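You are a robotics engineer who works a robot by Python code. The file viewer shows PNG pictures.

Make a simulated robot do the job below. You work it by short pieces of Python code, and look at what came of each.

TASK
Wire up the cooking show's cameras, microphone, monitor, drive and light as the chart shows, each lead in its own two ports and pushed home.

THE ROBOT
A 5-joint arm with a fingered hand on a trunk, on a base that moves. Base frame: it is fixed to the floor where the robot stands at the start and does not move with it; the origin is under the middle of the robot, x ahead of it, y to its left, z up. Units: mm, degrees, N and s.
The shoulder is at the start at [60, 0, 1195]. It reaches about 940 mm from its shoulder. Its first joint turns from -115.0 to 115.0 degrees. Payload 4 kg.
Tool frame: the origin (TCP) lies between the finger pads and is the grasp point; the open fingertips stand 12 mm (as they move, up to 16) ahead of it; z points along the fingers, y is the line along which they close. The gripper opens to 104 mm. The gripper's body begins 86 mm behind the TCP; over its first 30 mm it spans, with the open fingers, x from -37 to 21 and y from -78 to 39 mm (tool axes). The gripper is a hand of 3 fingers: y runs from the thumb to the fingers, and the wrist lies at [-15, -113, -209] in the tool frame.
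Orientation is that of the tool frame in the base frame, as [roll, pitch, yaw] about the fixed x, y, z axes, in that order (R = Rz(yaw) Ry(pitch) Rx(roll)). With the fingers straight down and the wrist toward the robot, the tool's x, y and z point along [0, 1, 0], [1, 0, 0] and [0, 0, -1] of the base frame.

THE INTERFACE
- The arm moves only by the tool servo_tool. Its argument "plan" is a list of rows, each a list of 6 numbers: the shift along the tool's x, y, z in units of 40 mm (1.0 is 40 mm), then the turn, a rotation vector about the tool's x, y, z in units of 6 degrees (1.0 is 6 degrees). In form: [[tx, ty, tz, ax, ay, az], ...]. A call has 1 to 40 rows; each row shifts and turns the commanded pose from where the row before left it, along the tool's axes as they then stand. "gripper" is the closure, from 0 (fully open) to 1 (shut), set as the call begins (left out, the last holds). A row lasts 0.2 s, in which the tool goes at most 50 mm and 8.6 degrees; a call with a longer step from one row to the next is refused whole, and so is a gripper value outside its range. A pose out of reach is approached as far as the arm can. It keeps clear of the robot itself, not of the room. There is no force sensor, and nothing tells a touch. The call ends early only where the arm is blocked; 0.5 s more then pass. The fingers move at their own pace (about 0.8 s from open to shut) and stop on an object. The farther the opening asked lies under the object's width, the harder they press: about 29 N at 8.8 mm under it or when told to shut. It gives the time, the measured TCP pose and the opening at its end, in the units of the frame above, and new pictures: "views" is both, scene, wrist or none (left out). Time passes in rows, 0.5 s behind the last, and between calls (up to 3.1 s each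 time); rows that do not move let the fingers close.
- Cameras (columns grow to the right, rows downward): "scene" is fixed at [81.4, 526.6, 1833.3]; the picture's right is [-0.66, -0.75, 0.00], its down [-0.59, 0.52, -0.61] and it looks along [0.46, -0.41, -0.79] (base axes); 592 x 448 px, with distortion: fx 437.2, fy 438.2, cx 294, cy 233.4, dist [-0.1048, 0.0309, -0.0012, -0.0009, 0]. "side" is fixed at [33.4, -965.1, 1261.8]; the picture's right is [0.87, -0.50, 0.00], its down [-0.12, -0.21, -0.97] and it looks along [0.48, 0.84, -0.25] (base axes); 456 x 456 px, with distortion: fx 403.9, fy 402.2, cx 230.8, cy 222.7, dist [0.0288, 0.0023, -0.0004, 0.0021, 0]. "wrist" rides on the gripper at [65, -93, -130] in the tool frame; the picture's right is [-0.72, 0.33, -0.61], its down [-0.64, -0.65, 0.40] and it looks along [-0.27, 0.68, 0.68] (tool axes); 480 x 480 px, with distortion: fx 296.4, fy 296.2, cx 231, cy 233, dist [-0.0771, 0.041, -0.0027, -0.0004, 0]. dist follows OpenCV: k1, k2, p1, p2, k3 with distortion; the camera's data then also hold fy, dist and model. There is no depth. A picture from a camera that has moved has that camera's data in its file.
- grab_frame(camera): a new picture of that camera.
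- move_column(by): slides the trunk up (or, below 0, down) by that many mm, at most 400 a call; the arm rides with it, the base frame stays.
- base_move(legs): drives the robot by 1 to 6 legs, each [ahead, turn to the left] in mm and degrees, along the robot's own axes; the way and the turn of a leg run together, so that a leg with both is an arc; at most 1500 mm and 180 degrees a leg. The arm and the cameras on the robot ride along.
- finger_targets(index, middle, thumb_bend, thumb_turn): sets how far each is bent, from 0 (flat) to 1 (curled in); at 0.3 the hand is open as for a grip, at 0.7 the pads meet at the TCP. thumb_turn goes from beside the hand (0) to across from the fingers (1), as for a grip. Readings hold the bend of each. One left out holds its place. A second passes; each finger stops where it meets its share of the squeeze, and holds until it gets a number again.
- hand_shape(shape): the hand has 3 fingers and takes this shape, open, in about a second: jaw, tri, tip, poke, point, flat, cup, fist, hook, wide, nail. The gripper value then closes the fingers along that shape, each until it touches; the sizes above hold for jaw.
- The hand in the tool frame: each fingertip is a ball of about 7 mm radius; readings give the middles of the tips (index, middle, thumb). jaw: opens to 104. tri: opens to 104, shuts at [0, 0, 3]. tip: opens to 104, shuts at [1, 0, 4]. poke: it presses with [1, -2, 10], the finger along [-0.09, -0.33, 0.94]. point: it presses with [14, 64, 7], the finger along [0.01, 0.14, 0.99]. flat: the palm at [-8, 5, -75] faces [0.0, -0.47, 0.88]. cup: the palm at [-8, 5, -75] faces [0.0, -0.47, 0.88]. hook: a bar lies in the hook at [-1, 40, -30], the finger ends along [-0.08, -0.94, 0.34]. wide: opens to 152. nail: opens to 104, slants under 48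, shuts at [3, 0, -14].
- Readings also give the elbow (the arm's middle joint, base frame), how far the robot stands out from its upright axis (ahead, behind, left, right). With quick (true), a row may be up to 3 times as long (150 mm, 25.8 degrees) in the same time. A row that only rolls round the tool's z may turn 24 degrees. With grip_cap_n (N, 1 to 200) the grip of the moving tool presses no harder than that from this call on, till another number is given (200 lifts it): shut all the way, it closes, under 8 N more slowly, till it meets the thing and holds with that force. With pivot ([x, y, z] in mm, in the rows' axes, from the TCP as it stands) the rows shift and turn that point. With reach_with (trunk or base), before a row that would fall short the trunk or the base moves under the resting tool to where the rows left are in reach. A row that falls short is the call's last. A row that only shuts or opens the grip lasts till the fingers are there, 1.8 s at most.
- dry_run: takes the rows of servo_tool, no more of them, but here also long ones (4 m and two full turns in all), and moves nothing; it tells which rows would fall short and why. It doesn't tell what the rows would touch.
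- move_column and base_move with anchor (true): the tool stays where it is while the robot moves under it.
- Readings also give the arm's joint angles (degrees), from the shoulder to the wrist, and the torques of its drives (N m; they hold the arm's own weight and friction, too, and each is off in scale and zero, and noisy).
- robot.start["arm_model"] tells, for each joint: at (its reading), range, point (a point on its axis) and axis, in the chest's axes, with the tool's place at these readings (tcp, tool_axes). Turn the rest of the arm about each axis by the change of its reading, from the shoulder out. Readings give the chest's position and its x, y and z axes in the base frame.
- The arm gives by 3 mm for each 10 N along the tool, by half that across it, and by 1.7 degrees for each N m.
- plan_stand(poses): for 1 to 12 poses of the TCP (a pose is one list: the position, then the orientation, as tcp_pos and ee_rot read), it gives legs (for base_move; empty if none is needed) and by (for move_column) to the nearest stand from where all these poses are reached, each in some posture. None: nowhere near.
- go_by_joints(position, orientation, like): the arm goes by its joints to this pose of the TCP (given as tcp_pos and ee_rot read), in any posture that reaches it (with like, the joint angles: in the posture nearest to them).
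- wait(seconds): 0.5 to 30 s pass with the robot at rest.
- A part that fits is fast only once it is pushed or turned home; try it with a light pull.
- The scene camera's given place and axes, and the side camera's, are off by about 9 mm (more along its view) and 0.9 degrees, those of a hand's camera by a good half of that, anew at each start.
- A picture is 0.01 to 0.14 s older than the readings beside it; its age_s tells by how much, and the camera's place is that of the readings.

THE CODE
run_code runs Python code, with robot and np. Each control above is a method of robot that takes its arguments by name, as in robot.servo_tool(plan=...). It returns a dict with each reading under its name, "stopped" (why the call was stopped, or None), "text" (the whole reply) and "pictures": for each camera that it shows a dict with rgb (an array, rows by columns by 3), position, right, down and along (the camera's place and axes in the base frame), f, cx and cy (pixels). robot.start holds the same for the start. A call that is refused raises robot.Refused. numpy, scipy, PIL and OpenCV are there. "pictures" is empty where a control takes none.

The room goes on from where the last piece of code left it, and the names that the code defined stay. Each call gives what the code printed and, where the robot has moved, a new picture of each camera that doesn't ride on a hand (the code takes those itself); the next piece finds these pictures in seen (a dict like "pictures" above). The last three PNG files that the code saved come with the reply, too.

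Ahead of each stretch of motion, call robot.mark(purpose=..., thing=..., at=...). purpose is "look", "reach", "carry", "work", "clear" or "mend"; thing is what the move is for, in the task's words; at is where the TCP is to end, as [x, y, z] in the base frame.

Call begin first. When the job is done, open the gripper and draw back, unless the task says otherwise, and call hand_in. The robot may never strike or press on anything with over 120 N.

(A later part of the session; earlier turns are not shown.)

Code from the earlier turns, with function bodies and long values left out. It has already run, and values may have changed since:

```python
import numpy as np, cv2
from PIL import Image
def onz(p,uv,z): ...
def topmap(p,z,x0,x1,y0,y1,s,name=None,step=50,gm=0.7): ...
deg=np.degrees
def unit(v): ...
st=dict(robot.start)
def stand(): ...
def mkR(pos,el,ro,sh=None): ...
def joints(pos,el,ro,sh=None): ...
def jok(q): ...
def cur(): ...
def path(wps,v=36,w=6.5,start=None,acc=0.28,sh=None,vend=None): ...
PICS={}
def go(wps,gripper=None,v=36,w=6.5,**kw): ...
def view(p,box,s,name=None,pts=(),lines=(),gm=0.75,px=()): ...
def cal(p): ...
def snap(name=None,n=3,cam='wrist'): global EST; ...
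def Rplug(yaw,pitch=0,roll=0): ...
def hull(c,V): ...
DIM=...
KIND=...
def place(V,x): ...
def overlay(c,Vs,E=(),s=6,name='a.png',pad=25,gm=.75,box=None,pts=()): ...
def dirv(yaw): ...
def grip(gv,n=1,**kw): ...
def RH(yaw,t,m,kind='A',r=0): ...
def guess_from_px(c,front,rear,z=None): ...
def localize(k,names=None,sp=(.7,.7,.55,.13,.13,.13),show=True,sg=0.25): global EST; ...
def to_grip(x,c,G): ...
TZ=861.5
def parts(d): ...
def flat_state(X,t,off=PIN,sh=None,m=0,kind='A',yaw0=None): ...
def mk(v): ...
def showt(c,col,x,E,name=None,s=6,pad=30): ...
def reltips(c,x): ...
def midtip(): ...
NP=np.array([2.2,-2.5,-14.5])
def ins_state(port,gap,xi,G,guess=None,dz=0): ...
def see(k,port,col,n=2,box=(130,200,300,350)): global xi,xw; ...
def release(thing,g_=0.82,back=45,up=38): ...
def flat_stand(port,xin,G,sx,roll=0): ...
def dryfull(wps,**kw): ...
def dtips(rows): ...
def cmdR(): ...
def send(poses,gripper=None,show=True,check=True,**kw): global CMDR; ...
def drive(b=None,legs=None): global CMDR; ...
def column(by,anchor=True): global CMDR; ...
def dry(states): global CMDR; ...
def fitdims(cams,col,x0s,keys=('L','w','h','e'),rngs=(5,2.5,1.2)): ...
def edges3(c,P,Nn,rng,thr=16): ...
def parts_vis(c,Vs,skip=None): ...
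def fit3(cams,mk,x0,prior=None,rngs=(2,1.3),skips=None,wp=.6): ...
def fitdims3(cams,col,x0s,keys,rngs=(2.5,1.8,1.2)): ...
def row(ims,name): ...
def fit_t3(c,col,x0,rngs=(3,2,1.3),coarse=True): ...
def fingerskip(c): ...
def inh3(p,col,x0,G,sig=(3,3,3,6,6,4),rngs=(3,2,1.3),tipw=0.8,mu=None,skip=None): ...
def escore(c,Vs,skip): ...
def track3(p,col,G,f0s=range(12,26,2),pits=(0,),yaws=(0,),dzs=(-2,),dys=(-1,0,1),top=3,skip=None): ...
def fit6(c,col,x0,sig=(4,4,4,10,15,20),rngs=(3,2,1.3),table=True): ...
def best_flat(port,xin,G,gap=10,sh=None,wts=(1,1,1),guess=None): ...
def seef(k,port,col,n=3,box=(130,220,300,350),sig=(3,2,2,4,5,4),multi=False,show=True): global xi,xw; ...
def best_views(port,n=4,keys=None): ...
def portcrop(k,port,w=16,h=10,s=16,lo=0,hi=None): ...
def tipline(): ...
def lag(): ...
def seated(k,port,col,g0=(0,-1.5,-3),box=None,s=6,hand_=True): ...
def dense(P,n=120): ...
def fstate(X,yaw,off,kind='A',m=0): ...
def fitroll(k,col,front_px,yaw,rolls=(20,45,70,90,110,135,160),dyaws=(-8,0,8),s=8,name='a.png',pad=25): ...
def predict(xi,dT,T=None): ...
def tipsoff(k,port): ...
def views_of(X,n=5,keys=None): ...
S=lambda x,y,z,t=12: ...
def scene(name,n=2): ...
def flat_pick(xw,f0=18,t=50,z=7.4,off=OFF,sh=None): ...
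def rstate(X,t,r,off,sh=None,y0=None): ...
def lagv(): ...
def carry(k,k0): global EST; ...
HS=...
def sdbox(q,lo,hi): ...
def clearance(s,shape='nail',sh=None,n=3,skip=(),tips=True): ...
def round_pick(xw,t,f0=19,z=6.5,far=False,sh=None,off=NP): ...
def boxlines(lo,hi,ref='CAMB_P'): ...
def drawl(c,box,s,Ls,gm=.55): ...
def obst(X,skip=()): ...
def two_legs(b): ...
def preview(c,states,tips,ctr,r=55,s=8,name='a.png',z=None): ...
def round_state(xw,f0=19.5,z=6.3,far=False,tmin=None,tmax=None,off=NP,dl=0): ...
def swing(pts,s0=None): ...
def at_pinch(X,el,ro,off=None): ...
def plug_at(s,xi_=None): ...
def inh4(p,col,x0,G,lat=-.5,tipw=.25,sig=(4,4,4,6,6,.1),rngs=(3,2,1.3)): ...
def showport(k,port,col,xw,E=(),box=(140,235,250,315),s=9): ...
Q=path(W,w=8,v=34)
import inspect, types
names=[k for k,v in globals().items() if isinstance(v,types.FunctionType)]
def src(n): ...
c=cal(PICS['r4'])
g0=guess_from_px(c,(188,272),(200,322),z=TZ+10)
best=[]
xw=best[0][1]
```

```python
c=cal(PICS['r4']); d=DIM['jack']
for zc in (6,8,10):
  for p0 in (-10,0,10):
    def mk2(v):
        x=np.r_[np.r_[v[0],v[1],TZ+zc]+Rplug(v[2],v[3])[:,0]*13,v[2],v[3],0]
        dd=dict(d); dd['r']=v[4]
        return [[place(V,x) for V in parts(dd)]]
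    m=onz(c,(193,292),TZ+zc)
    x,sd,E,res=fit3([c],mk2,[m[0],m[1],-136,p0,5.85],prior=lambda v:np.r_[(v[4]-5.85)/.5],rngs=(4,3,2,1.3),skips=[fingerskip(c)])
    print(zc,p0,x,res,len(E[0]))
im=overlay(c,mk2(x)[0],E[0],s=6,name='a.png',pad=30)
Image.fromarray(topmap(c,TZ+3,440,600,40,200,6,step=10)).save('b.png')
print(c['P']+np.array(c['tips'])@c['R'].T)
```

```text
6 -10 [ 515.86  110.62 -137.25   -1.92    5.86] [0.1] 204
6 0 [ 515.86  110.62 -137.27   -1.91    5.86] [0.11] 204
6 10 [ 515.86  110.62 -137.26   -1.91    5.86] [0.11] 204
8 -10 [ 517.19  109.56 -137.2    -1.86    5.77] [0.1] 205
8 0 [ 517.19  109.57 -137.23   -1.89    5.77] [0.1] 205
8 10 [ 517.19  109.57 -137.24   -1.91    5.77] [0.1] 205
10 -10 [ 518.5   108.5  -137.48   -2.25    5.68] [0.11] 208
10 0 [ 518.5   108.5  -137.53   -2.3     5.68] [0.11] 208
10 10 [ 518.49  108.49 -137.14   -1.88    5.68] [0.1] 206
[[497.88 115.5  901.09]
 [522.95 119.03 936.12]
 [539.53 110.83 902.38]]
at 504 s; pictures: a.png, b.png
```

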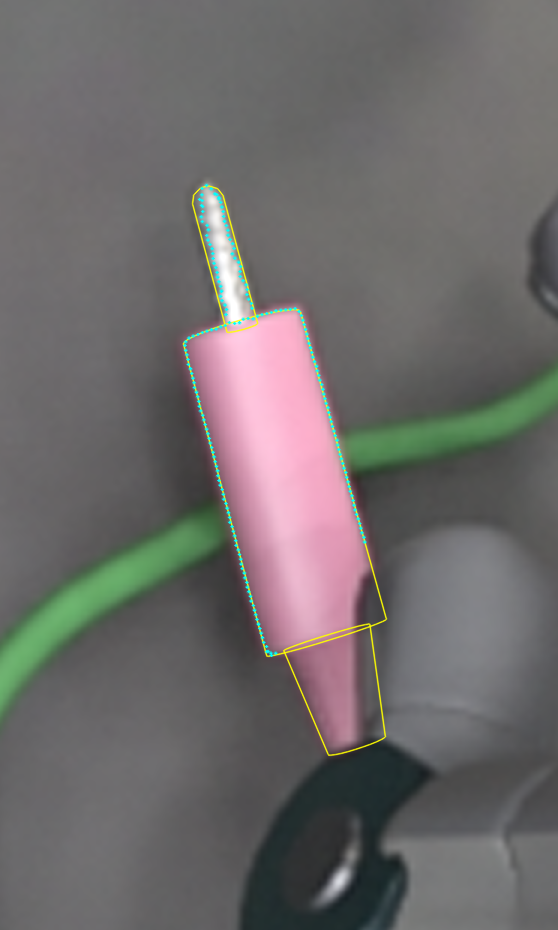

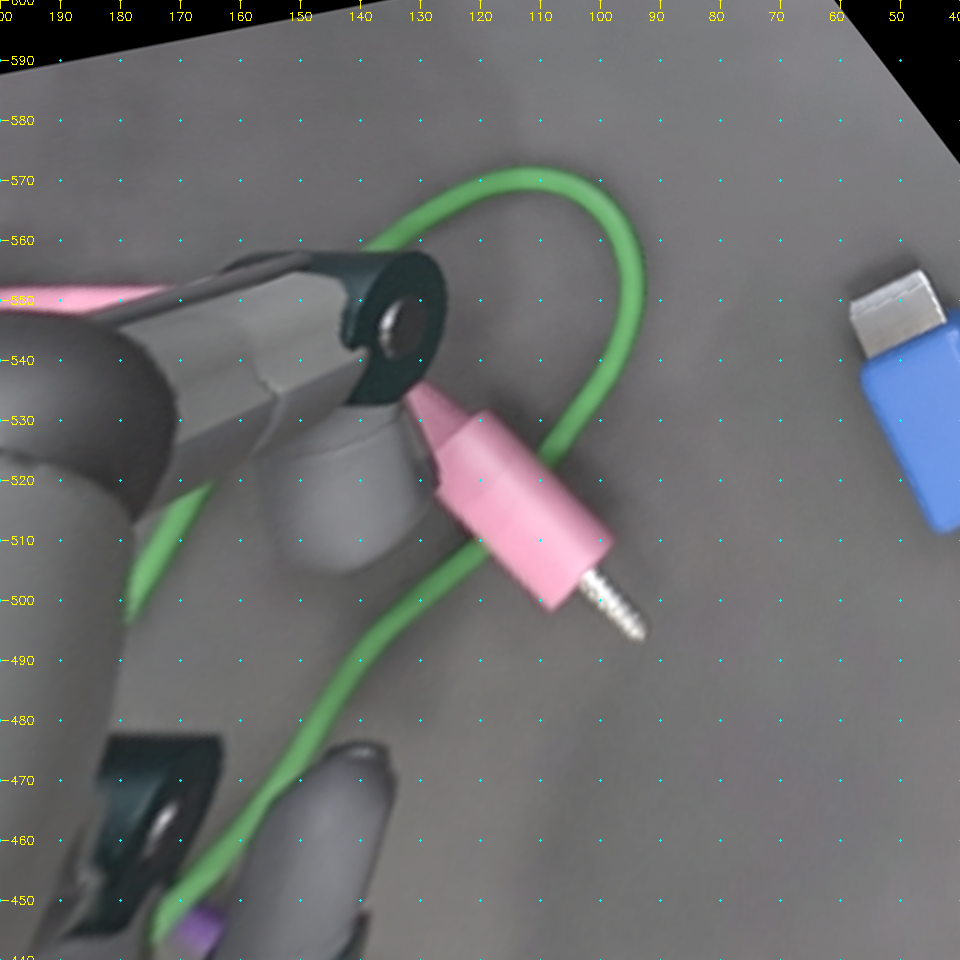

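```python
T=np.array(st['fingertips']); s0=cur(); print(s0)
def idx_state(X,t=-8,off=None):
    off=np.array(st['fingertips'][0]) if off is None else off
    az=deg(np.arctan2(X[1]-stand()[1],X[0]-stand()[0]))
    return flat_state(np.array(X,float),t,off=off,yaw0=az+100-180)
s1,y1=idx_state([500.5,112.0,TZ+11.5]); print(s1,y1,joints(s1[:3],s1[3],s1[4]))
R=mkR(s1[:3],s1[3],s1[4]); print(s1[:3]+T@R.T-[0,0,TZ])
robot.mark(purpose='mend',thing='pink lead',at=[float(v) for v in s1[:3]])
go([s1],v=20)
p=snap('r5'); c=cal(p); print(c['P']+np.array(c['tips'])@c['R'].T-[0,0,TZ])
cs_=[cal(PICS['r4']),c]
def mk3(v):
    dd=dict(DIM['jack']); dd['r']=v[5]; x=np.r_[v[:5],0]; V=[place(V,x) for V in parts(dd)]
    return [V,V]
x,sd,E,res=fit3(cs_,mk3,[508.9,99.7,TZ+9.5,-137,-2,5.8],prior=lambda v:np.r_[(v[5]-5.85)/.5],rngs=(5,3,2,1.3),skips=[fingerskip(k) for k in cs_]); print(x-[0,0,TZ,0,0,0],res)
overlay(c,mk3(x)[1],E[1],s=5,name='a.png',pad=50)
```

```text
[519.03 117.03 887.94 127.81 166.98]
[521.69 113.46 859.9  127.73 166.84] -96.25340767666552 [ -3.09  70.71  69.59  77.43 166.84 612.53]
[[500.5  112.    11.5 ]
 [525.52 115.37  46.59]
 [542.12 107.14  12.87]]
t=505.6 n=5 tcp=[521.3 113.4 858.3] err=[-0.39 -0.06 -1.6 ] rot=[ 0.1  -0.01  0.15] w=26.9 tips=[1.9, 20.9, -13.5],[2.0, -21.0, -14.9] q=[-3.1, 70.6, 0.0, 70.0, 0.0, 77.2, 166.8] tq=[-0.29, -22.17, 0.19, -4.59, 0.0, 0.65, 0.12]
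[[500.57 112.78  10.79]
 [525.57 116.11  45.88]
 [542.2  108.02  12.15]]
[ 510.98   97.47   13.16 -133.53    2.62    5.57] [0.12, 0.22]
at 506 s; pictures: scene, side, a.png
```

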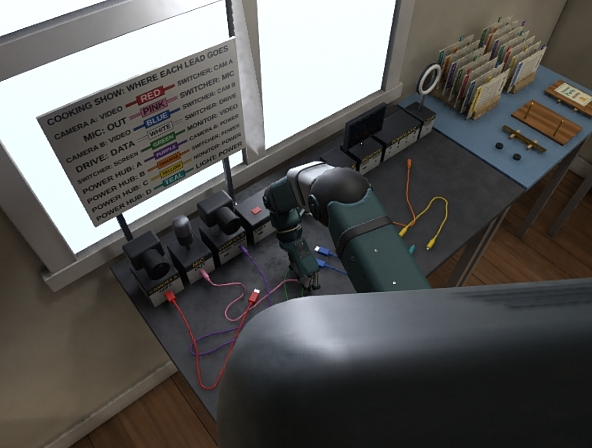

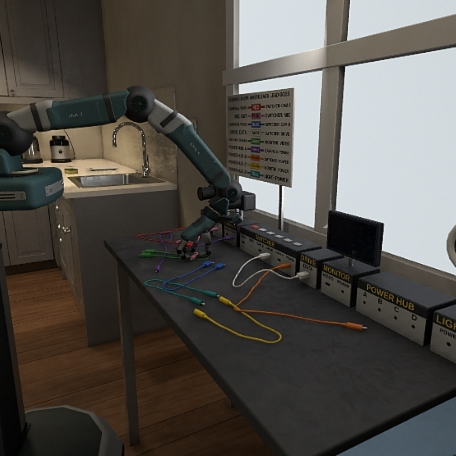

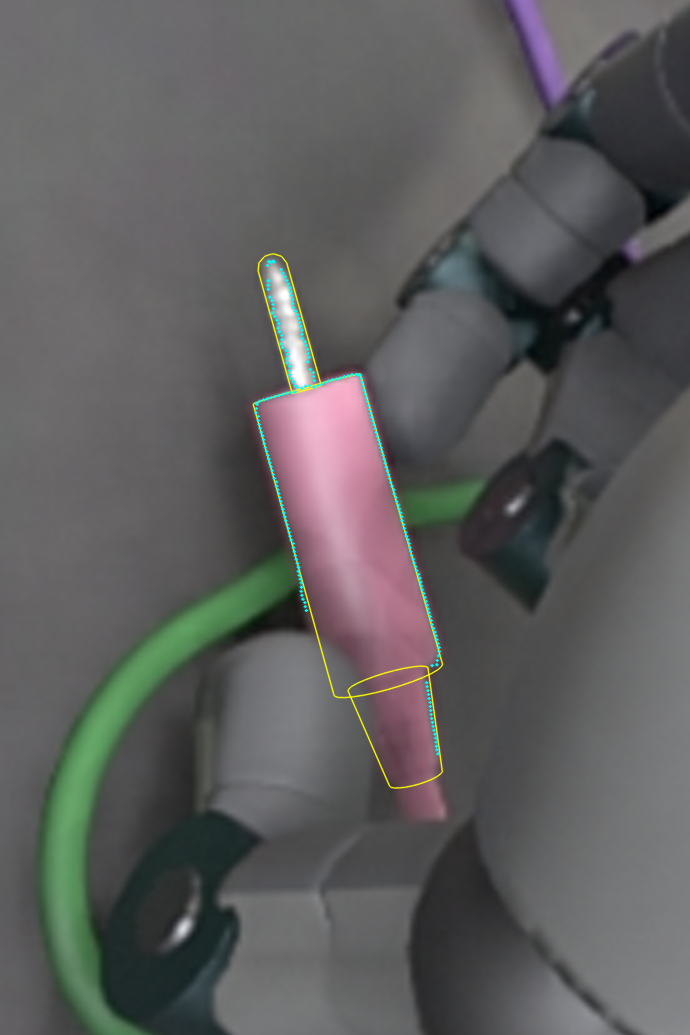

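```python
W=[idx_state([505.5,104.5,TZ+12.3])[0],idx_state([512,98,TZ+12.3])[0],idx_state([519,94.5,TZ+12.3])[0]]
robot.mark(purpose='mend',thing='pink lead',at=[float(v) for v in W[-1][:3]])
go(W,v=7)
p=snap('r6'); c=cal(p); print(c['P']+np.array(c['tips'])@c['R'].T-[0,0,TZ])
view(c,(90,180,330,400),4,name='a.png')
Image.fromarray(topmap(c,TZ+6,460,600,40,180,6,step=10)).save('b.png')
```

```text
t=507.5 n=8 tcp=[539.3  95.2 861.3] err=[-0.91 -0.25  0.6 ] rot=[0.11 0.08 0.05] w=26.9 tips=[1.9, 20.9, -13.5],[2.0, -21.0, -14.9] q=[-1.6, 74.0, 0.0, 62.0, 0.0, 81.9, 166.6] tq=[-0.19, -22.86, 0.16, -5.49, 0.01, 0.75, 0.1]
[[518.84  93.95  13.02]
 [543.99  96.62  48.07]
 [560.33  88.12  14.29]]
at 508 s; pictures: scene, side, a.png, b.png
```

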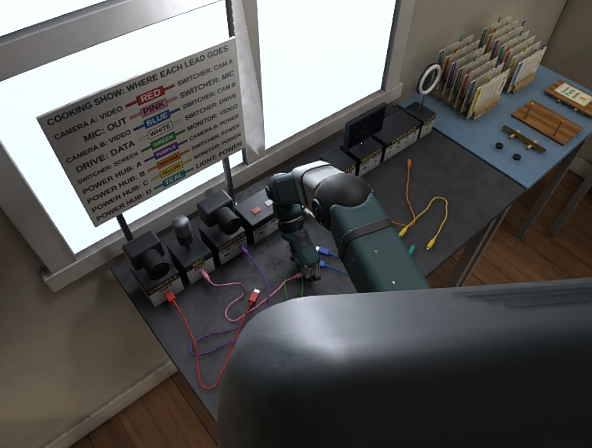

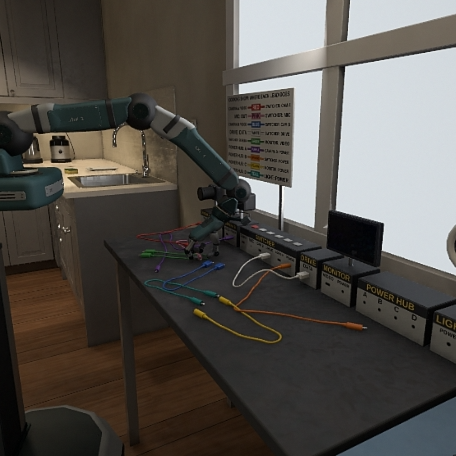

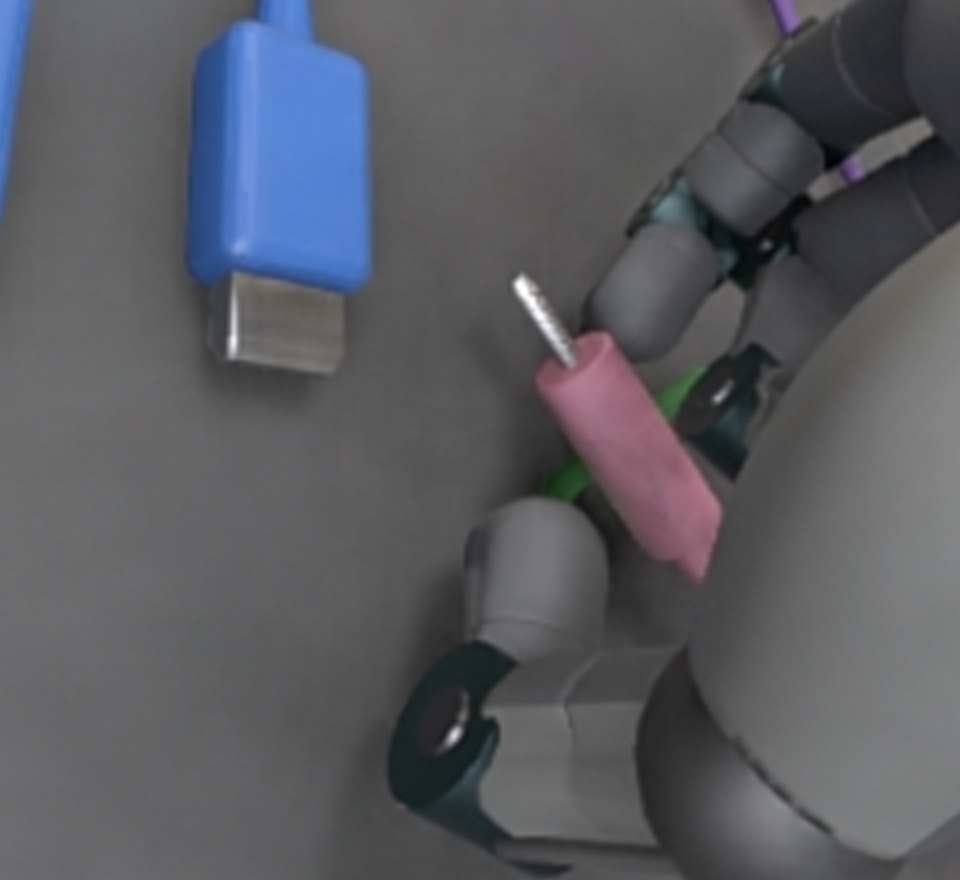

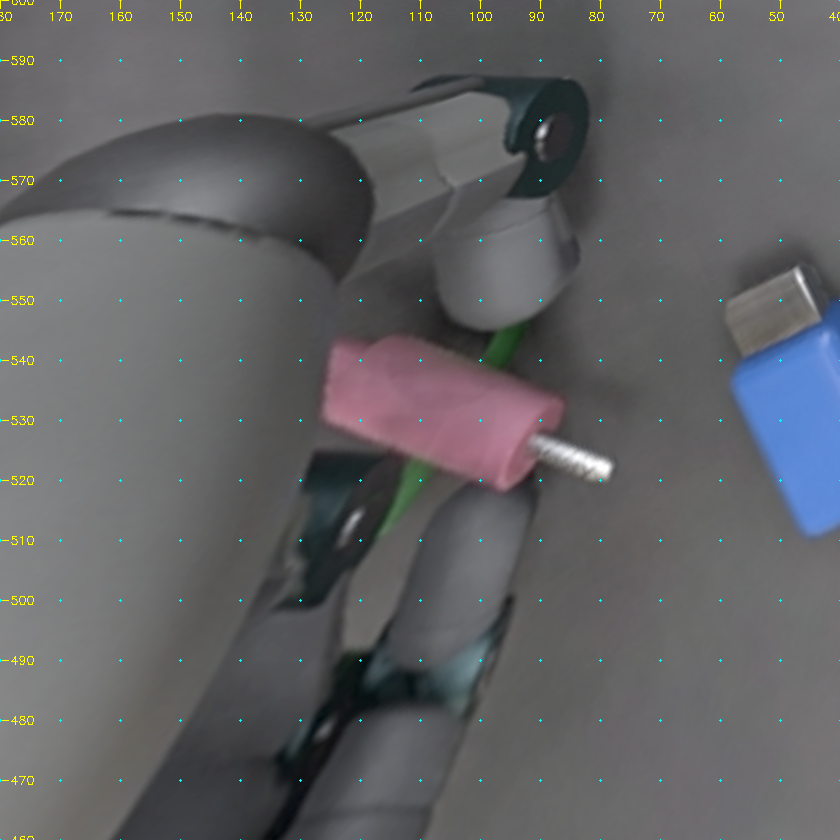

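```python
c=cal(PICS['r6'])
for rr in (5.6,5.75,5.9):
    def mk1(v):
        dd=dict(DIM['jack']); dd['r']=rr; return [[place(V,np.r_[v[:5],0]) for V in parts(dd)]]
    gg=guess_from_px(c,(233.5,270),(263,315),z=TZ+10)
    x,sd,E,res=fit3([c],mk1,[gg[0],gg[1],TZ+10,gg[2],0],prior=lambda v:np.r_[(v[2]-TZ-10)/5,v[4]/10],rngs=(4,3,2,1.3),skips=[fingerskip(c)]); print(rr,x-[0,0,TZ,0,0],res,sd,reltips(c,np.r_[x,0]).round(1).tolist())
overlay(c,mk1(x)[0],E[0],s=7,name='a.png',pad=40)
```

```text
5.6 [ 529.75   87.83   10.42 -141.07  -24.16] [0.17] [0.35 0.33 0.42 0.99 0.72] [[4.6, -11.6, 2.6], [-24.0, 19.0, 3.9]]
5.75 [ 533.88   84.62   15.26 -103.75    8.76] [0.36] [0.48 0.39 0.56 0.73 0.67] [[-5.5, -16.8, -2.2], [-9.7, 24.9, -1.0]]
5.9 [ 530.57   87.27   11.38 -107.8     4.75] [0.33] [0.45 0.37 0.52 0.81 0.8 ] [[-2.8, -13.2, 1.6], [-9.9, 28.1, 2.9]]
at 508 s; pictures: a.png
```

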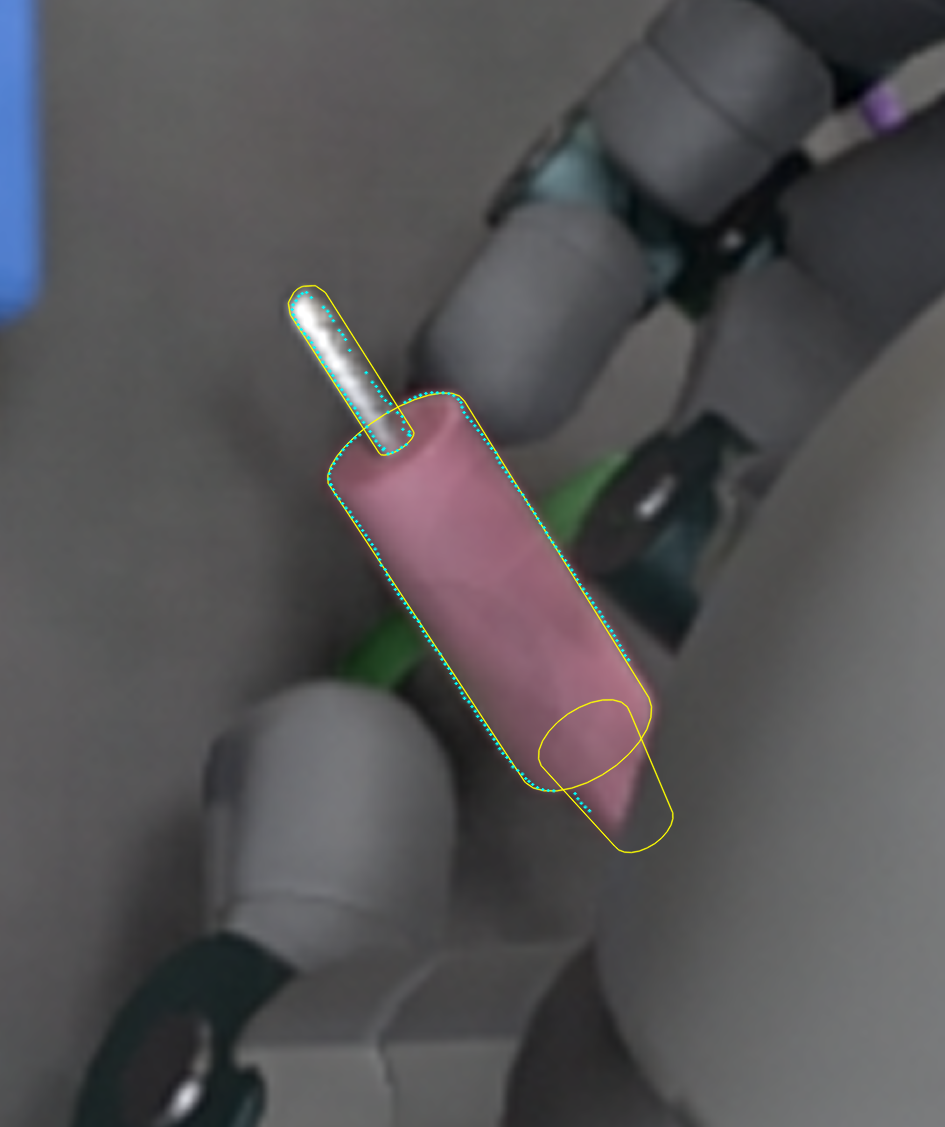

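```python
W=[idx_state([525.3,93,TZ+12.0])[0]]
go(W,v=6)
mid=midtip()
s2=idx_state([539.5,106.5,TZ+10.6],off=mid)[0]
s1=idx_state([540.3,95,TZ+12.4],off=mid)[0]
go([s1,s2],v=9)
p=snap('r7'); c=cal(p); print(c['P']+np.array(c['tips'])@c['R'].T-[0,0,TZ])
def fitr(c,col,x0,rr=None,zs=5,rngs=(5,3,2,1.3)):
    dd=dict(DIM[KIND[col]]); dd['r']=rr or dd['r']; x0=np.array(x0[:5],float)
    mk1=lambda v:[[place(V,np.r_[v[:5],0]) for V in parts(dd)]]
    x,sd,E,res=fit3([c],mk1,x0,prior=lambda v:np.r_[(v[:2]-x0[:2])/8,(v[2]-x0[2])/zs,(v[3]-x0[3])/8,(v[4]-x0[4])/5],rngs=rngs,skips=[fingerskip(c)])
    x=np.r_[x,0]; print('plug',x-[0,0,TZ,0,0,0],res,'tips',reltips(c,x).round(1).tolist()); return x,E[0],mk1(x)[0]
xw,E,Vs=fitr(c,'pink',[536.5,86,TZ+11,-99,3],5.85)
overlay(c,Vs,E,s=7,name='a.png',pad=45)
```

```text
t=508.6 n=4 tcp=[545.6  94.5 859.5] err=[-0.91  0.52 -0.9 ] rot=[0.11 0.09 0.08] w=26.9 tips=[1.9, 20.9, -13.5],[2.0, -21.0, -14.9] q=[-1.8, 75.2, 0.0, 59.4, 0.0, 83.2, 166.8] tq=[-0.32, -23.35, 0.05, -5.49, 0.0, 0.61, 0.12]
t=510.2 n=6 tcp=[541.  108.9 858.8] err=[ 1.14 -1.49  0.49] rot=[ 0.1  -0.01  0.01] w=26.9 tips=[1.9, 20.9, -13.5],[2.0, -21.0, -14.9] q=[-3.3, 73.7, 0.0, 63.0, 0.0, 81.1, 166.9] tq=[-0.74, -22.49, 0.29, -5.46, -0.01, 0.85, 0.17]
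[[519.3  107.41  10.18]
 [544.32 110.83  45.27]
 [560.94 102.71  11.54]]
plug [ 532.26   89.83    9.08 -118.9     4.35    0.  ] [0.19] tips [[-9.1, -19.8, 1.1], [-25.1, 18.9, 2.5]]
at 510 s; pictures: scene, side, a.png
```

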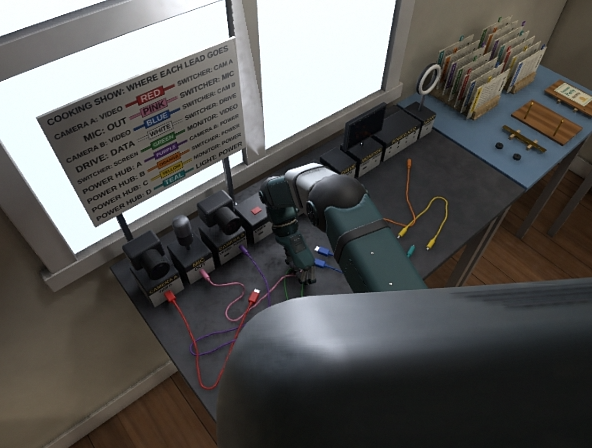

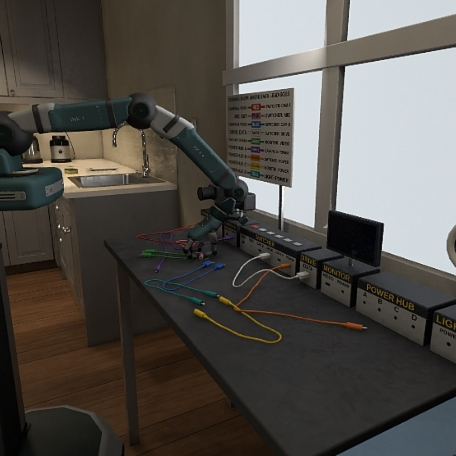

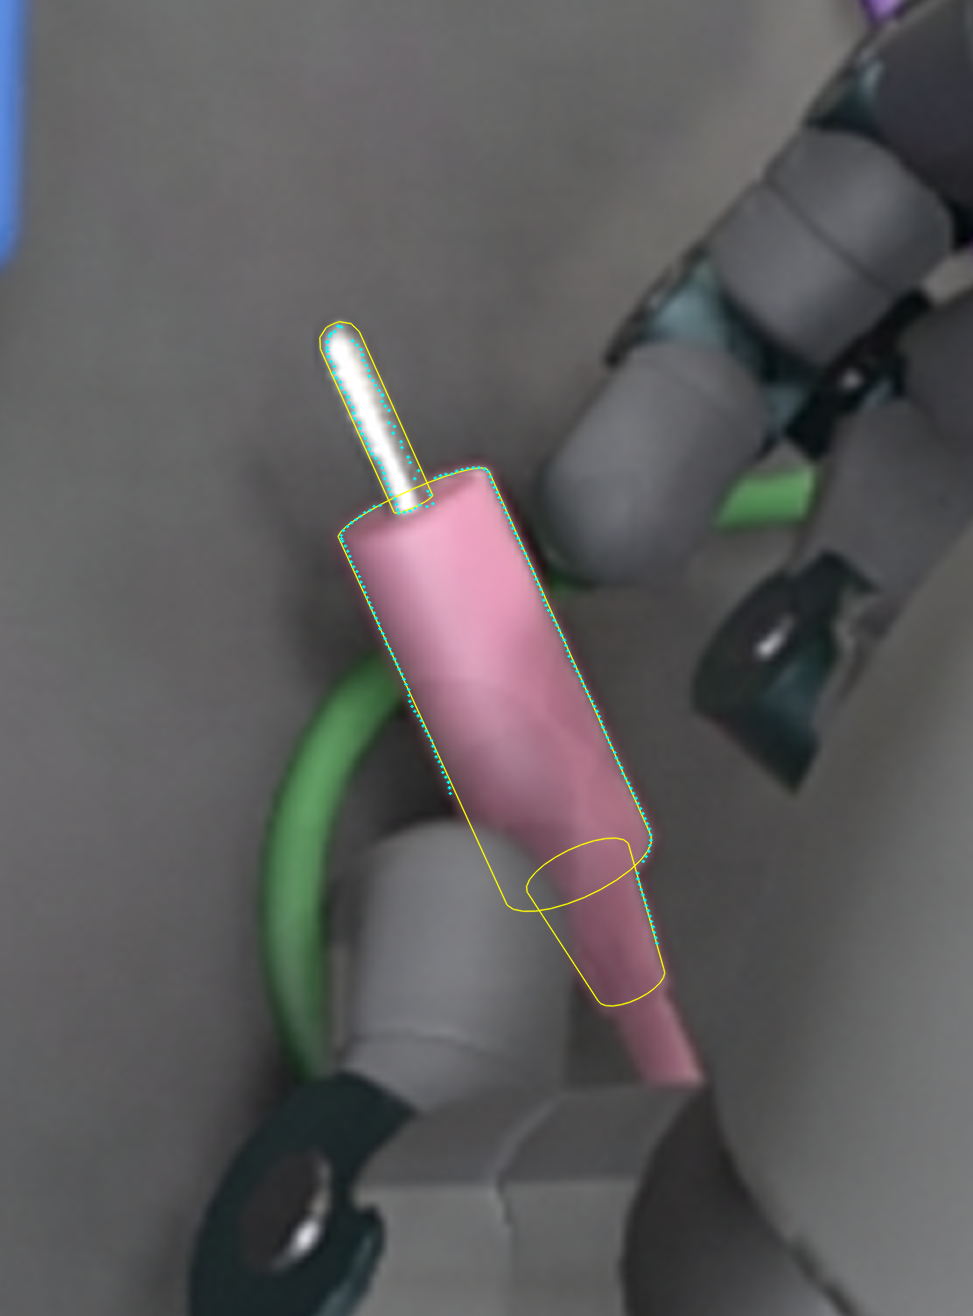

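```python
X=xw[:3]-dirv(xw[3])*20.5; X[2]=TZ+9.0
s2=idx_state(X,off=NP)[0]; print(s2-cur())
robot.mark(purpose='reach',thing='pink lead',at=[float(v) for v in s2[:3]])
go([s2],v=5)
grip(1.0,n=1,grip_cap_n=3)
p=snap('r8'); c=cal(p); print(c['P']+np.array(c['tips'])@c['R'].T-[0,0,TZ])
xw2,E,Vs=fitr(c,'pink',[534,89,TZ+10,-110,3],5.85)
overlay(c,Vs,E,s=7,name='a.png',pad=45)
```

```text
[-0.37  3.24 -2.13 -0.04  0.12]
t=511.4 n=4 tcp=[540.2 112.6 857.2] err=[0.09 0.39 0.75] rot=[-0.19  0.12 -0.1 ] w=27.2 tips=[1.9, 20.9, -13.5],[2.0, -21.0, -14.9] q=[-3.7, 73.8, 0.0, 63.3, 0.0, 80.8, 167.2] tq=[-0.55, -22.43, 0.13, -5.45, 0.0, 0.79, 0.13]
t=513.1 tcp=[539.8, 112.5, 857.1] w=7.9 tips=[[3.8, 5.0, -13.7], [-8.6, -3.4, -49.9], [2.3, -17.9, -14.9]] bend=[0.76, 0.94, 0.5, 1.0] tq=[-0.48, -22.51, 0.1, -5.06, -0.02, 0.56, 0.07]
[[534.02 107.87   8.34]
 [543.19 114.33  45.87]
 [556.94 106.83   9.7 ]]
plug [ 531.1    95.13    1.57 -114.78   -1.11    0.  ] [0.28] tips [[-12.8, -2.7, 6.8], [-21.4, 18.6, 8.1]]
at 513 s; pictures: scene, side, a.png
```

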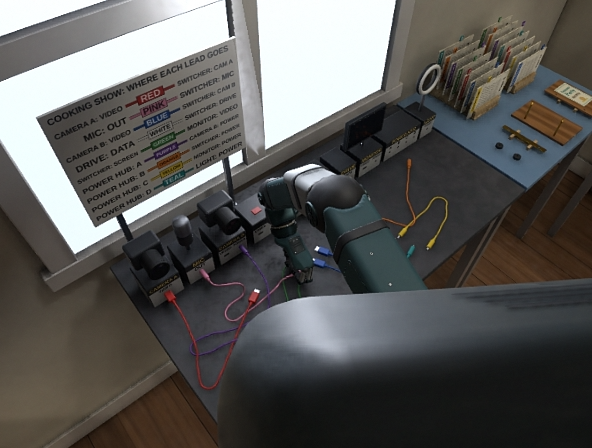

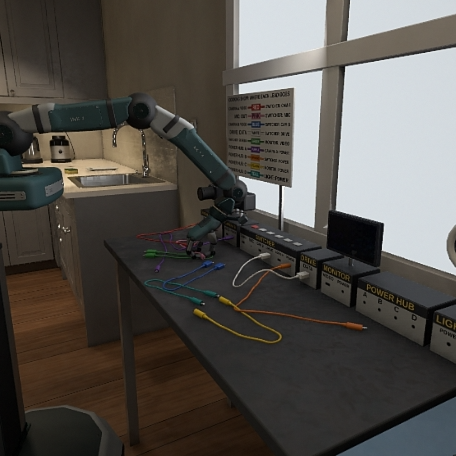

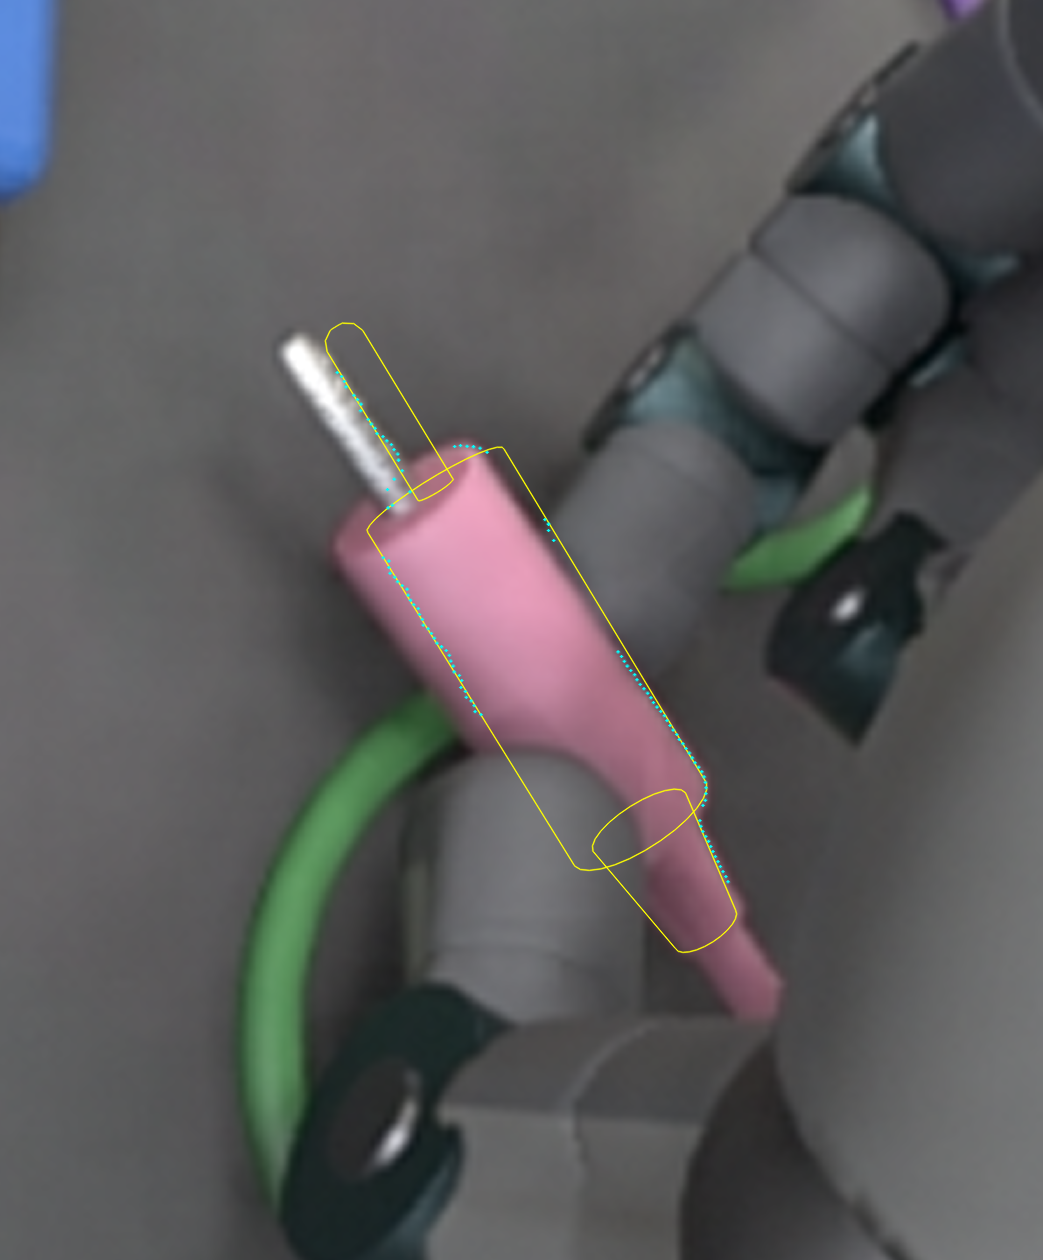

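```python
c=cal(PICS['r8']); p=PICS['r8']
im=overlay(c,Vs,E,s=7,name=None,pad=45); a=np.vstack([hull(c,V) for V in Vs]); box=np.r_[a.min(0)-45,a.max(0)+45].astype(int); print(box)
fp=box[:2]+np.array([410,497])/7; rp=box[:2]+np.array([635,835])/7
for z_ in (8,11,14):
    gg=guess_from_px(c,fp,rp,z=TZ+z_)
    xw2,E2,Vs2=fitr(c,'pink',[gg[0],gg[1],TZ+z_,gg[2],2],5.85,rngs=(3,2,1.3))
overlay(c,Vs2,E2,s=7,name='a.png',pad=45)
for k in PICS:
    q=PICS[k]
    if 'st' in q and q['st'].get('shape')=='nail' and q['st']['gripper_width']<14: print(k,q['st']['time'],q['st']['gripper_width'],q['st']['fingertips'][0],q['st']['fingertips'][2]) if k[0] in 'pqr' else None
```

```text
[151 193 300 373]
plug [ 539.27   88.62    8.92 -105.45    3.18    0.  ] [0.17] tips [[-17.2, -10.2, -0.6], [-22.3, 12.2, 0.8]]
plug [ 539.35   88.57    9.02 -105.37    3.28    0.  ] [0.16] tips [[-17.2, -10.3, -0.7], [-22.3, 12.1, 0.7]]
plug [ 539.36   88.54    9.05 -105.45    3.24    0.  ] [0.16] tips [[-17.2, -10.3, -0.7], [-22.3, 12.1, 0.6]]
q2 452.8 7.3 [3.8, 8.8, -13.5] [2.6, -12.9, -15.3]
q3 460.0 6.8 [3.8, 8.8, -13.5] [2.6, -12.9, -15.3]
q4 460.7 6.4 [3.8, 8.8, -13.5] [2.6, -12.9, -15.3]
q5 463.1 5.9 [4.0, 8.8, -13.3] [3.1, -13.4, -14.7]
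q6 464.4 5.9 [3.5, 8.9, -14.1] [3.1, -13.4, -14.7]
q7 466.1 5.9 [3.7, 8.3, -13.9] [3.1, -13.4, -14.7]
q8 467.3 5.3 [3.6, 9.8, -13.1] [3.0, -12.2, -15.6]
q11 472.9 6.8 [2.5, 10.0, -13.8] [0.5, -10.3, -17.2]
q12 473.6 6.9 [2.5, 10.0, -13.8] [0.6, -10.6, -17.1]
q13 474.6 5.9 [4.2, 9.6, -14.0] [2.8, -10.9, -16.2]
r2 488.9 13.0 [2.2, 12.0, -14.0] [2.4, -14.1, -15.2]
r3 495.7 0.0 [3.5, 2.9, -14.5] [2.1, -7.0, -16.0]
r8 513.1 7.9 [3.8, 5.0, -13.7] [2.3, -17.9, -14.9]
at 513 s; pictures: a.png
```

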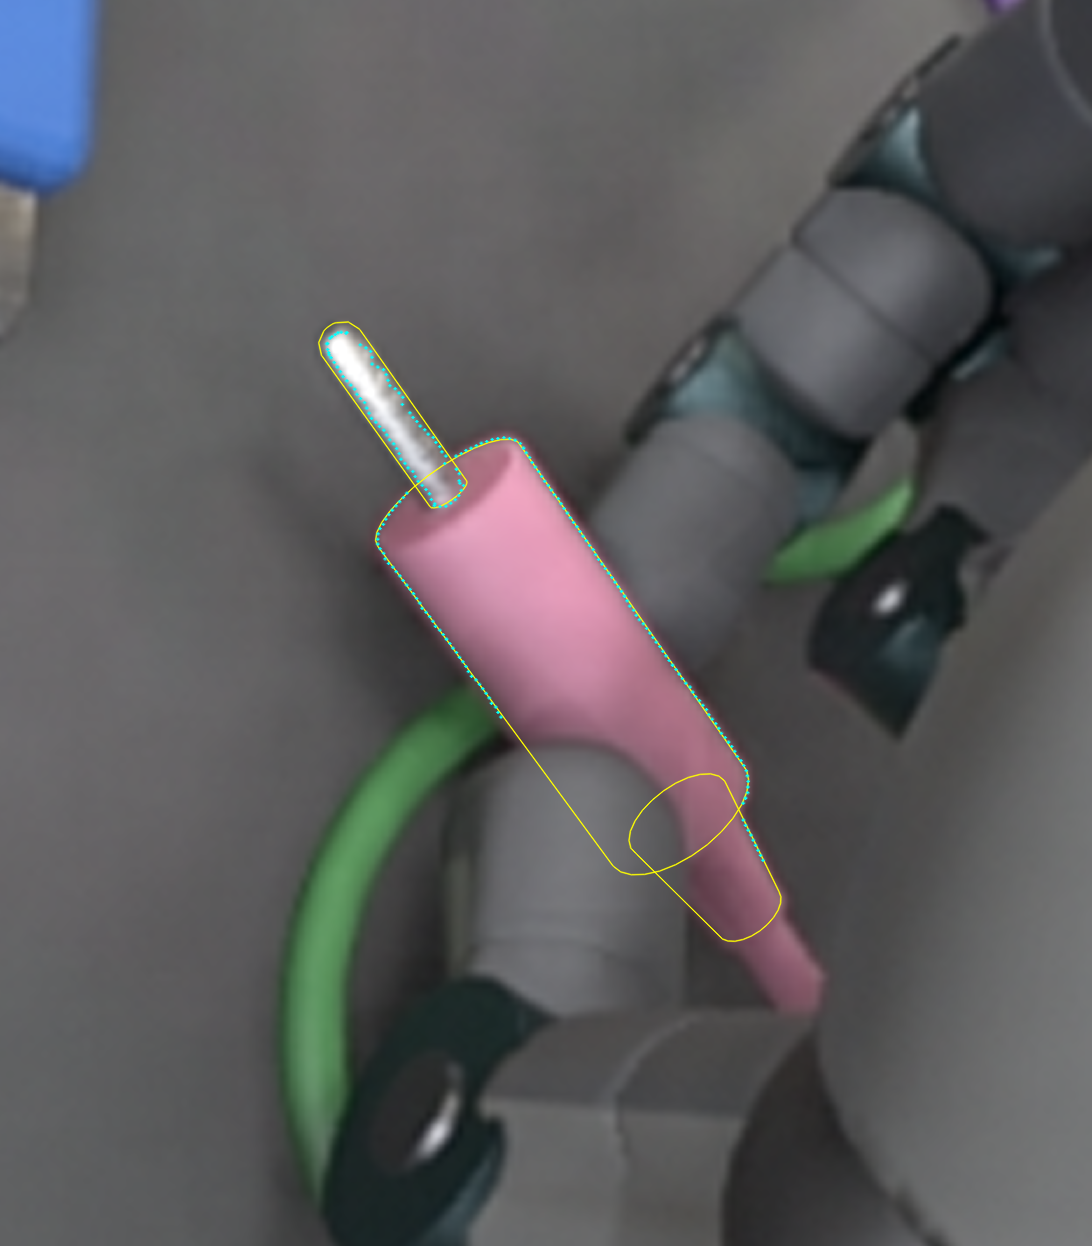

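```python
G=RH(0,30,0).T
xw=xw2.copy(); xw[:3]+=unit(c['position']-xw[:3])*1.5
xi=to_grip(xw,c,G); print('xi',xi); xi,sd,E,res,q=inh4(p,'pink',np.r_[xi[:5],0],G,lat=0.); print(xi,res,q)
mid=midtip(); print(mid)
sL0,yl=flat_state(np.array([606,65,TZ+27.]),29,off=mid); sL,yl=flat_state(np.array([616,72,TZ+6.3]),31,off=mid); print(sL0,sL,yl)
W=swing([([547,106,TZ+22],-103),([568,94,TZ+33],-72),([592,78,TZ+36],-25)])
Q=path(W+[sL0],v=22,w=7.5); print(len(Q))
for s in Q:
    R=mkR(s[:3],s[3],s[4]); x=plug_at(s); 
    lo=min((s[:3]+R@np.array(pt,float))[2]-r-TZ for pt,r in HS['nail'])
    print((s[:3]+R@mid-[0,0,TZ]).round(0),s[3:].round(0),x[3:5].round(0),round(lo),clearance(s,n=1),jok(joints(s[:3],s[3],s[4])))
```

```text
xi [ 10.55   3.2   26.98 -12.53  40.39   7.73]
[ 11.77   0.15  23.59 -19.27  33.06  -0.  ] [0.18] [[-16.06  -9.92  -1.27]
 [-23.74  11.07   4.08]]
[  3.05  -6.45 -14.3 ]
[613.15  62.05 874.51  44.32  42.65] [623.52  69.24 853.97  43.21  44.95] 33.47209509027327
Traceback (most recent call last):
  File "code254", line 6, in <module>
    W=swing([([547,106,TZ+22],-103),([568,94,TZ+33],-72),([592,78,TZ+36],-25)])
  File "code222", line 7, in swing
    r_=least_squares(f,s); s=r_.x; assert r_.cost<.5,(X,yw,r_.cost); out.append(s)
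                                          ^^^^^^^^^^
AssertionError: ([547, 106, 883.5], -103, np.float64(9.511217228672844))
at 513 s; pictures: none, as the robot has not moved
```

```python
G=RH(0,-8,0).T
xi=to_grip(xw,c,G); xi[5]=0; print('xi',xi); x_,sd,E,res,q=inh4(p,'pink',xi,G,lat=0.5,tipw=.8); print(x_,res,q)
W=swing([([548,105,TZ+22],-98),([568,94,TZ+33],-72),([592,78,TZ+36],-25)])
Q=path(W+[sL0],v=22,w=7.5); print(len(Q))
for s in Q:
    R=mkR(s[:3],s[3],s[4]); x=plug_at(s); 
    lo=min((s[:3]+R@np.array(pt,float))[2]-r-TZ for pt,r in HS['nail'])
    print((s[:3]+R@mid-[0,0,TZ]).round(0),s[3:].round(0),x[3:5].round(0),round(lo),clearance(s,n=1),jok(joints(s[:3],s[3],s[4])))
```

```text
xi [24.92  3.2  14.77 -9.52  3.03  0.  ]
[ 23.41   0.69  11.75 -11.1    1.43  -0.  ] [0.16] [[-16.27  -9.     1.69]
 [-21.94  13.22   3.23]]
25
[545. 107.  10.] [126. 167.] [-105.    3.] 1 [(1, 'idxtip', 'table')] True
[545. 107.  12.] [123. 166.] [-105.    2.] 3 [(3, 'idxtip', 'table')] True
[546. 107.  16.] [118. 163.] [-103.    2.] 4 [(4, 'idxtip', 'table')] True
[547. 106.  20.] [112. 159.] [-100.    0.] 6 [(6, 'idxDIP', 'table')] True
[550. 104.  24.] [106. 154.] [-95.  -0.] 7 [(7, 'idxDIP', 'table')] True
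[554. 102.  27.] [102. 148.] [-90.  -1.] 8 [(8, 'idxDIP', 'table')] True
[560.  99.  30.] [ 98. 141.] [-83.  -1.] 9 [(9, 'idxDIP', 'table')] True
[565.  96.  32.] [ 96. 133.] [-76.  -0.] 10 [(10, 'idxDIP', 'table')] True
[570.  93.  33.] [ 95. 125.] [-69.  -0.] 10 [(10, 'idxDIP', 'table')] True
[574.  90.  34.] [ 94. 117.] [-62.  -0.] 10 [(10, 'idxDIP', 'table')] True
[578.  88.  35.] [ 94. 109.] [-54.  -0.] 11 [(11, 'idxDIP', 'table')] True
[581.  85.  35.] [ 94. 101.] [-47.  -1.] 11 [(11, 'idxDIP', 'table')] True
[585.  83.  36.] [94. 93.] [-39.  -1.] 11 [(11, 'idxDIP', 'table')] True
[588.  81.  36.] [93. 86.] [-32.  -0.] 11 [(11, 'idxDIP', 'table')] True
[592.  78.  36.] [93. 78.] [-25.   0.] 11 [(11, 'idxDIP', 'table')] True
[596.  75.  36.] [91. 71.] [-18.   2.] 11 [(11, 'idxDIP', 'table')] True
[599.  73.  36.] [86. 65.] [-12.   7.] 12 [(12, 'idxDIP', 'table')] True
[601.  71.  35.] [80. 60.] [-7. 12.] 13 [(13, 'idxDIP', 'table')] True
[602.  70.  34.] [74. 56.] [-2. 18.] 15 [(15, 'idxDIP', 'table')] True
[603.  69.  33.] [68. 52.] [ 3. 23.] 17 [(17, 'idxDIP', 'table')] True
[604.  68.  32.] [61. 49.] [ 8. 29.] 18 [(18, 'idxDIP', 'table')] True
[605.  67.  30.] [54. 46.] [13. 33.] 19 [(19, 'idxtip', 'table')] True
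[605.  66.  28.] [49. 44.] [17. 37.] 19 [(19, 'idxtip', 'table')] True
[606.  65.  27.] [46. 43.] [20. 39.] 19 [(19, 'idxtip', 'table')] True
[606.  65.  27.] [44. 43.] [22. 39.] 18 [(18, 'thtip', 'table')] True
at 513 s; pictures: none, as the robot has not moved
```

```python
W=swing([([548,105,TZ+25],-98),([568,94,TZ+38],-72),([592,80,TZ+41],-25)])
sL0,yl=flat_state(np.array([605,67,TZ+26.]),28,off=mid); sL1,_=flat_state(np.array([611,70,TZ+14.]),31,off=mid); sL,yl=flat_state(np.array([617,73,TZ+5.2]),31,off=mid)
robot.mark(purpose='carry',thing='pink lead',at=[float(v) for v in sL[:3]])
go(W+[sL0,sL1,sL],v=14,w=7.5)
p=snap('r9'); localize('r9'); c=cal(p); print(c['P']+np.array(c['tips'])@c['R'].T-[0,0,TZ])
view(c,(110,180,330,400),4,name='a.png')
```

```text
t=519.1 n=27 tcp=[624.3  68.5 855.1] err=[-0.23 -1.76  2.23] rot=[-0.03 -0.26 -0.21] w=5.9 tips=[3.7, 4.7, -12.7],[3.0, -15.9, -15.9] q=[2.4, 62.1, 0.0, 107.0, 0.0, -36.1, 44.9] tq=[-0.47, -17.52, 0.11, -2.84, -0.03, -0.45, 0.09]
loc r9 [ 0.04 -0.21  0.03 -0.02 -0.    0.09] ['SW_A', 'SW_MIC', 'SW_B', 'SW_SCREEN', 'MON_V', 'MON_P'] max px 0.06
[[623.68  62.77   5.42]
 [593.15  51.9   32.79]
 [610.42  78.71   7.73]]
at 519 s; pictures: scene, side, a.png
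```

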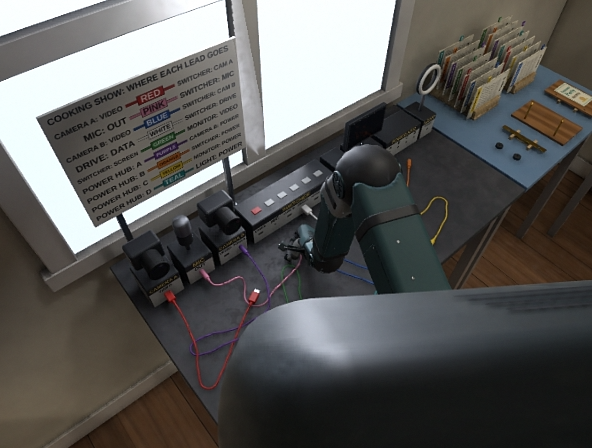

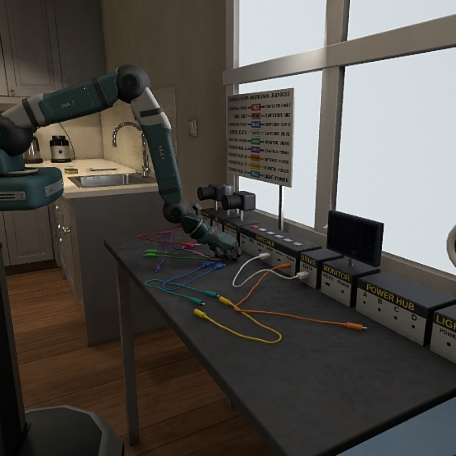

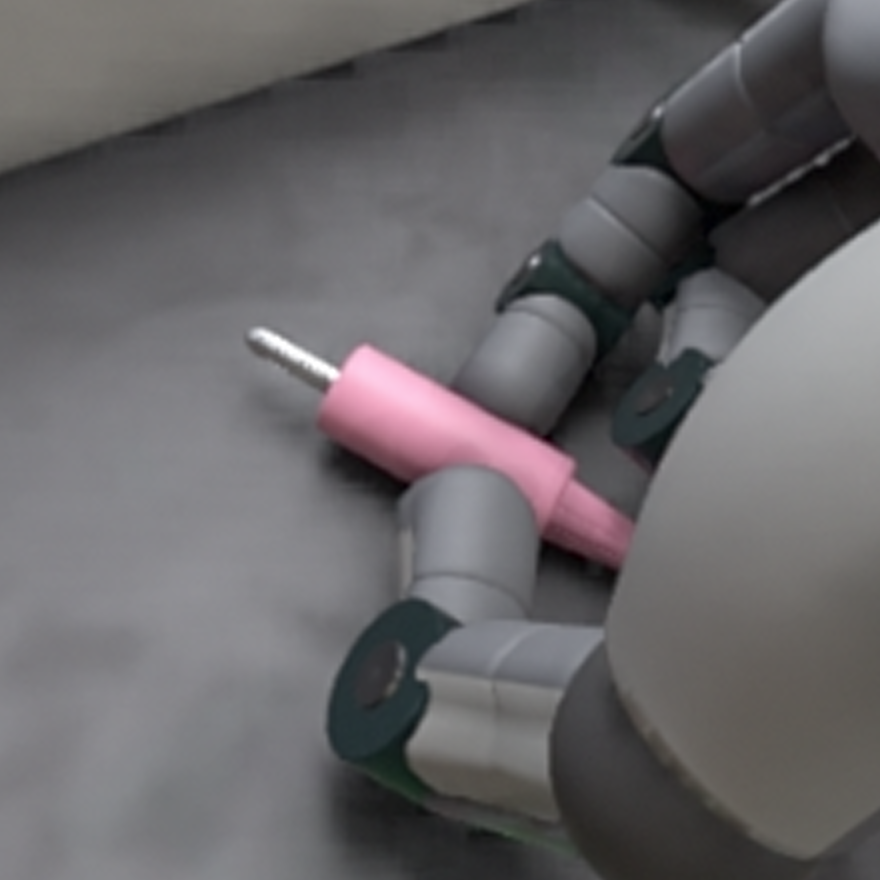

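```python
c=cal(PICS['r9']); p=PICS['r9']; G=RH(0,30,0).T
gg=guess_from_px(c,(110+340/4,180+385/4),(110+555/4,180+500/4),z=TZ+6)
xw,E,Vs=fitr(c,'pink',[gg[0],gg[1],TZ+6,gg[2],0],5.85,rngs=(3,2,1.3))
xw_,E,Vs=fitr(c,'pink',[gg[0],gg[1],TZ+6,gg[2],0],5.85,zs=.3,rngs=(3,2,1.3))
overlay(c,Vs,E,s=7,name='a.png',pad=35)
xi=to_grip(xw_,c,G); xi[5]=0; print('xi',xi); x_,sd,E,res,q=inh4(p,'pink',xi,G,lat=-0.5); print(x_,res,q)
for gap in (30,20,14,6,0):
    s=ins_state('SW_MIC',gap,xi,G); print(gap,s,joints(s[:3],s[3],s[4]),clearance(s,n=3,tips=False))
```

```text
plug [634.12  81.03   8.51  25.98   3.46   0.  ] [0.16] tips [[-17.4, -11.8, -3.1], [-22.3, 8.3, -0.8]]
plug [635.13  80.02   6.46  24.77   1.56   0.  ] [0.18] tips [[-17.6, -10.9, -1.0], [-23.0, 9.2, 1.3]]
xi [15.95  3.36 13.56 -8.73  0.47  0.  ]
[16.    3.33 13.44 -8.22  1.45  0.  ] [0.11] [[-17.81 -10.69  -0.14]
 [-22.88   9.38   2.41]]
30 [647.27  59.51 878.36  59.06  77.26] [  2.56  58.29  98.52  -7.75  77.26 509.58] [(11, 'midPIP', 'table'), (20, 'idxPIP', 'table'), (39, 'idxMCP', 'SW_DRIVE')]
20 [657.27  59.32 878.37  59.13  77.66] [  2.22  59.09  96.31  -6.27  77.66 518.66] [(11, 'midPIP', 'table'), (20, 'idxPIP', 'table'), (33, 'idxMCP', 'SW_DRIVE')]
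14 [663.27  59.2  878.37  59.18  77.89] [  2.02  59.59  94.96  -5.38  77.89 524.13] [(11, 'midPIP', 'table'), (20, 'idxPIP', 'table'), (31, 'idxMCP', 'SW_DRIVE')]
6 [671.27  59.04 878.37  59.23  78.19] [  1.76  60.28  93.13  -4.18  78.19 531.42] [(11, 'midPIP', 'table'), (19, 'idxPIP', 'boxes'), (25, 'thIP', 'boxes')]
0 [677.27  58.92 878.37  59.28  78.41] [  1.57  60.81  91.73  -3.27  78.41 536.91] [(11, 'midPIP', 'table'), (13, 'idxPIP', 'boxes'), (19, 'thIP', 'boxes')]
at 519 s; pictures: a.png
```

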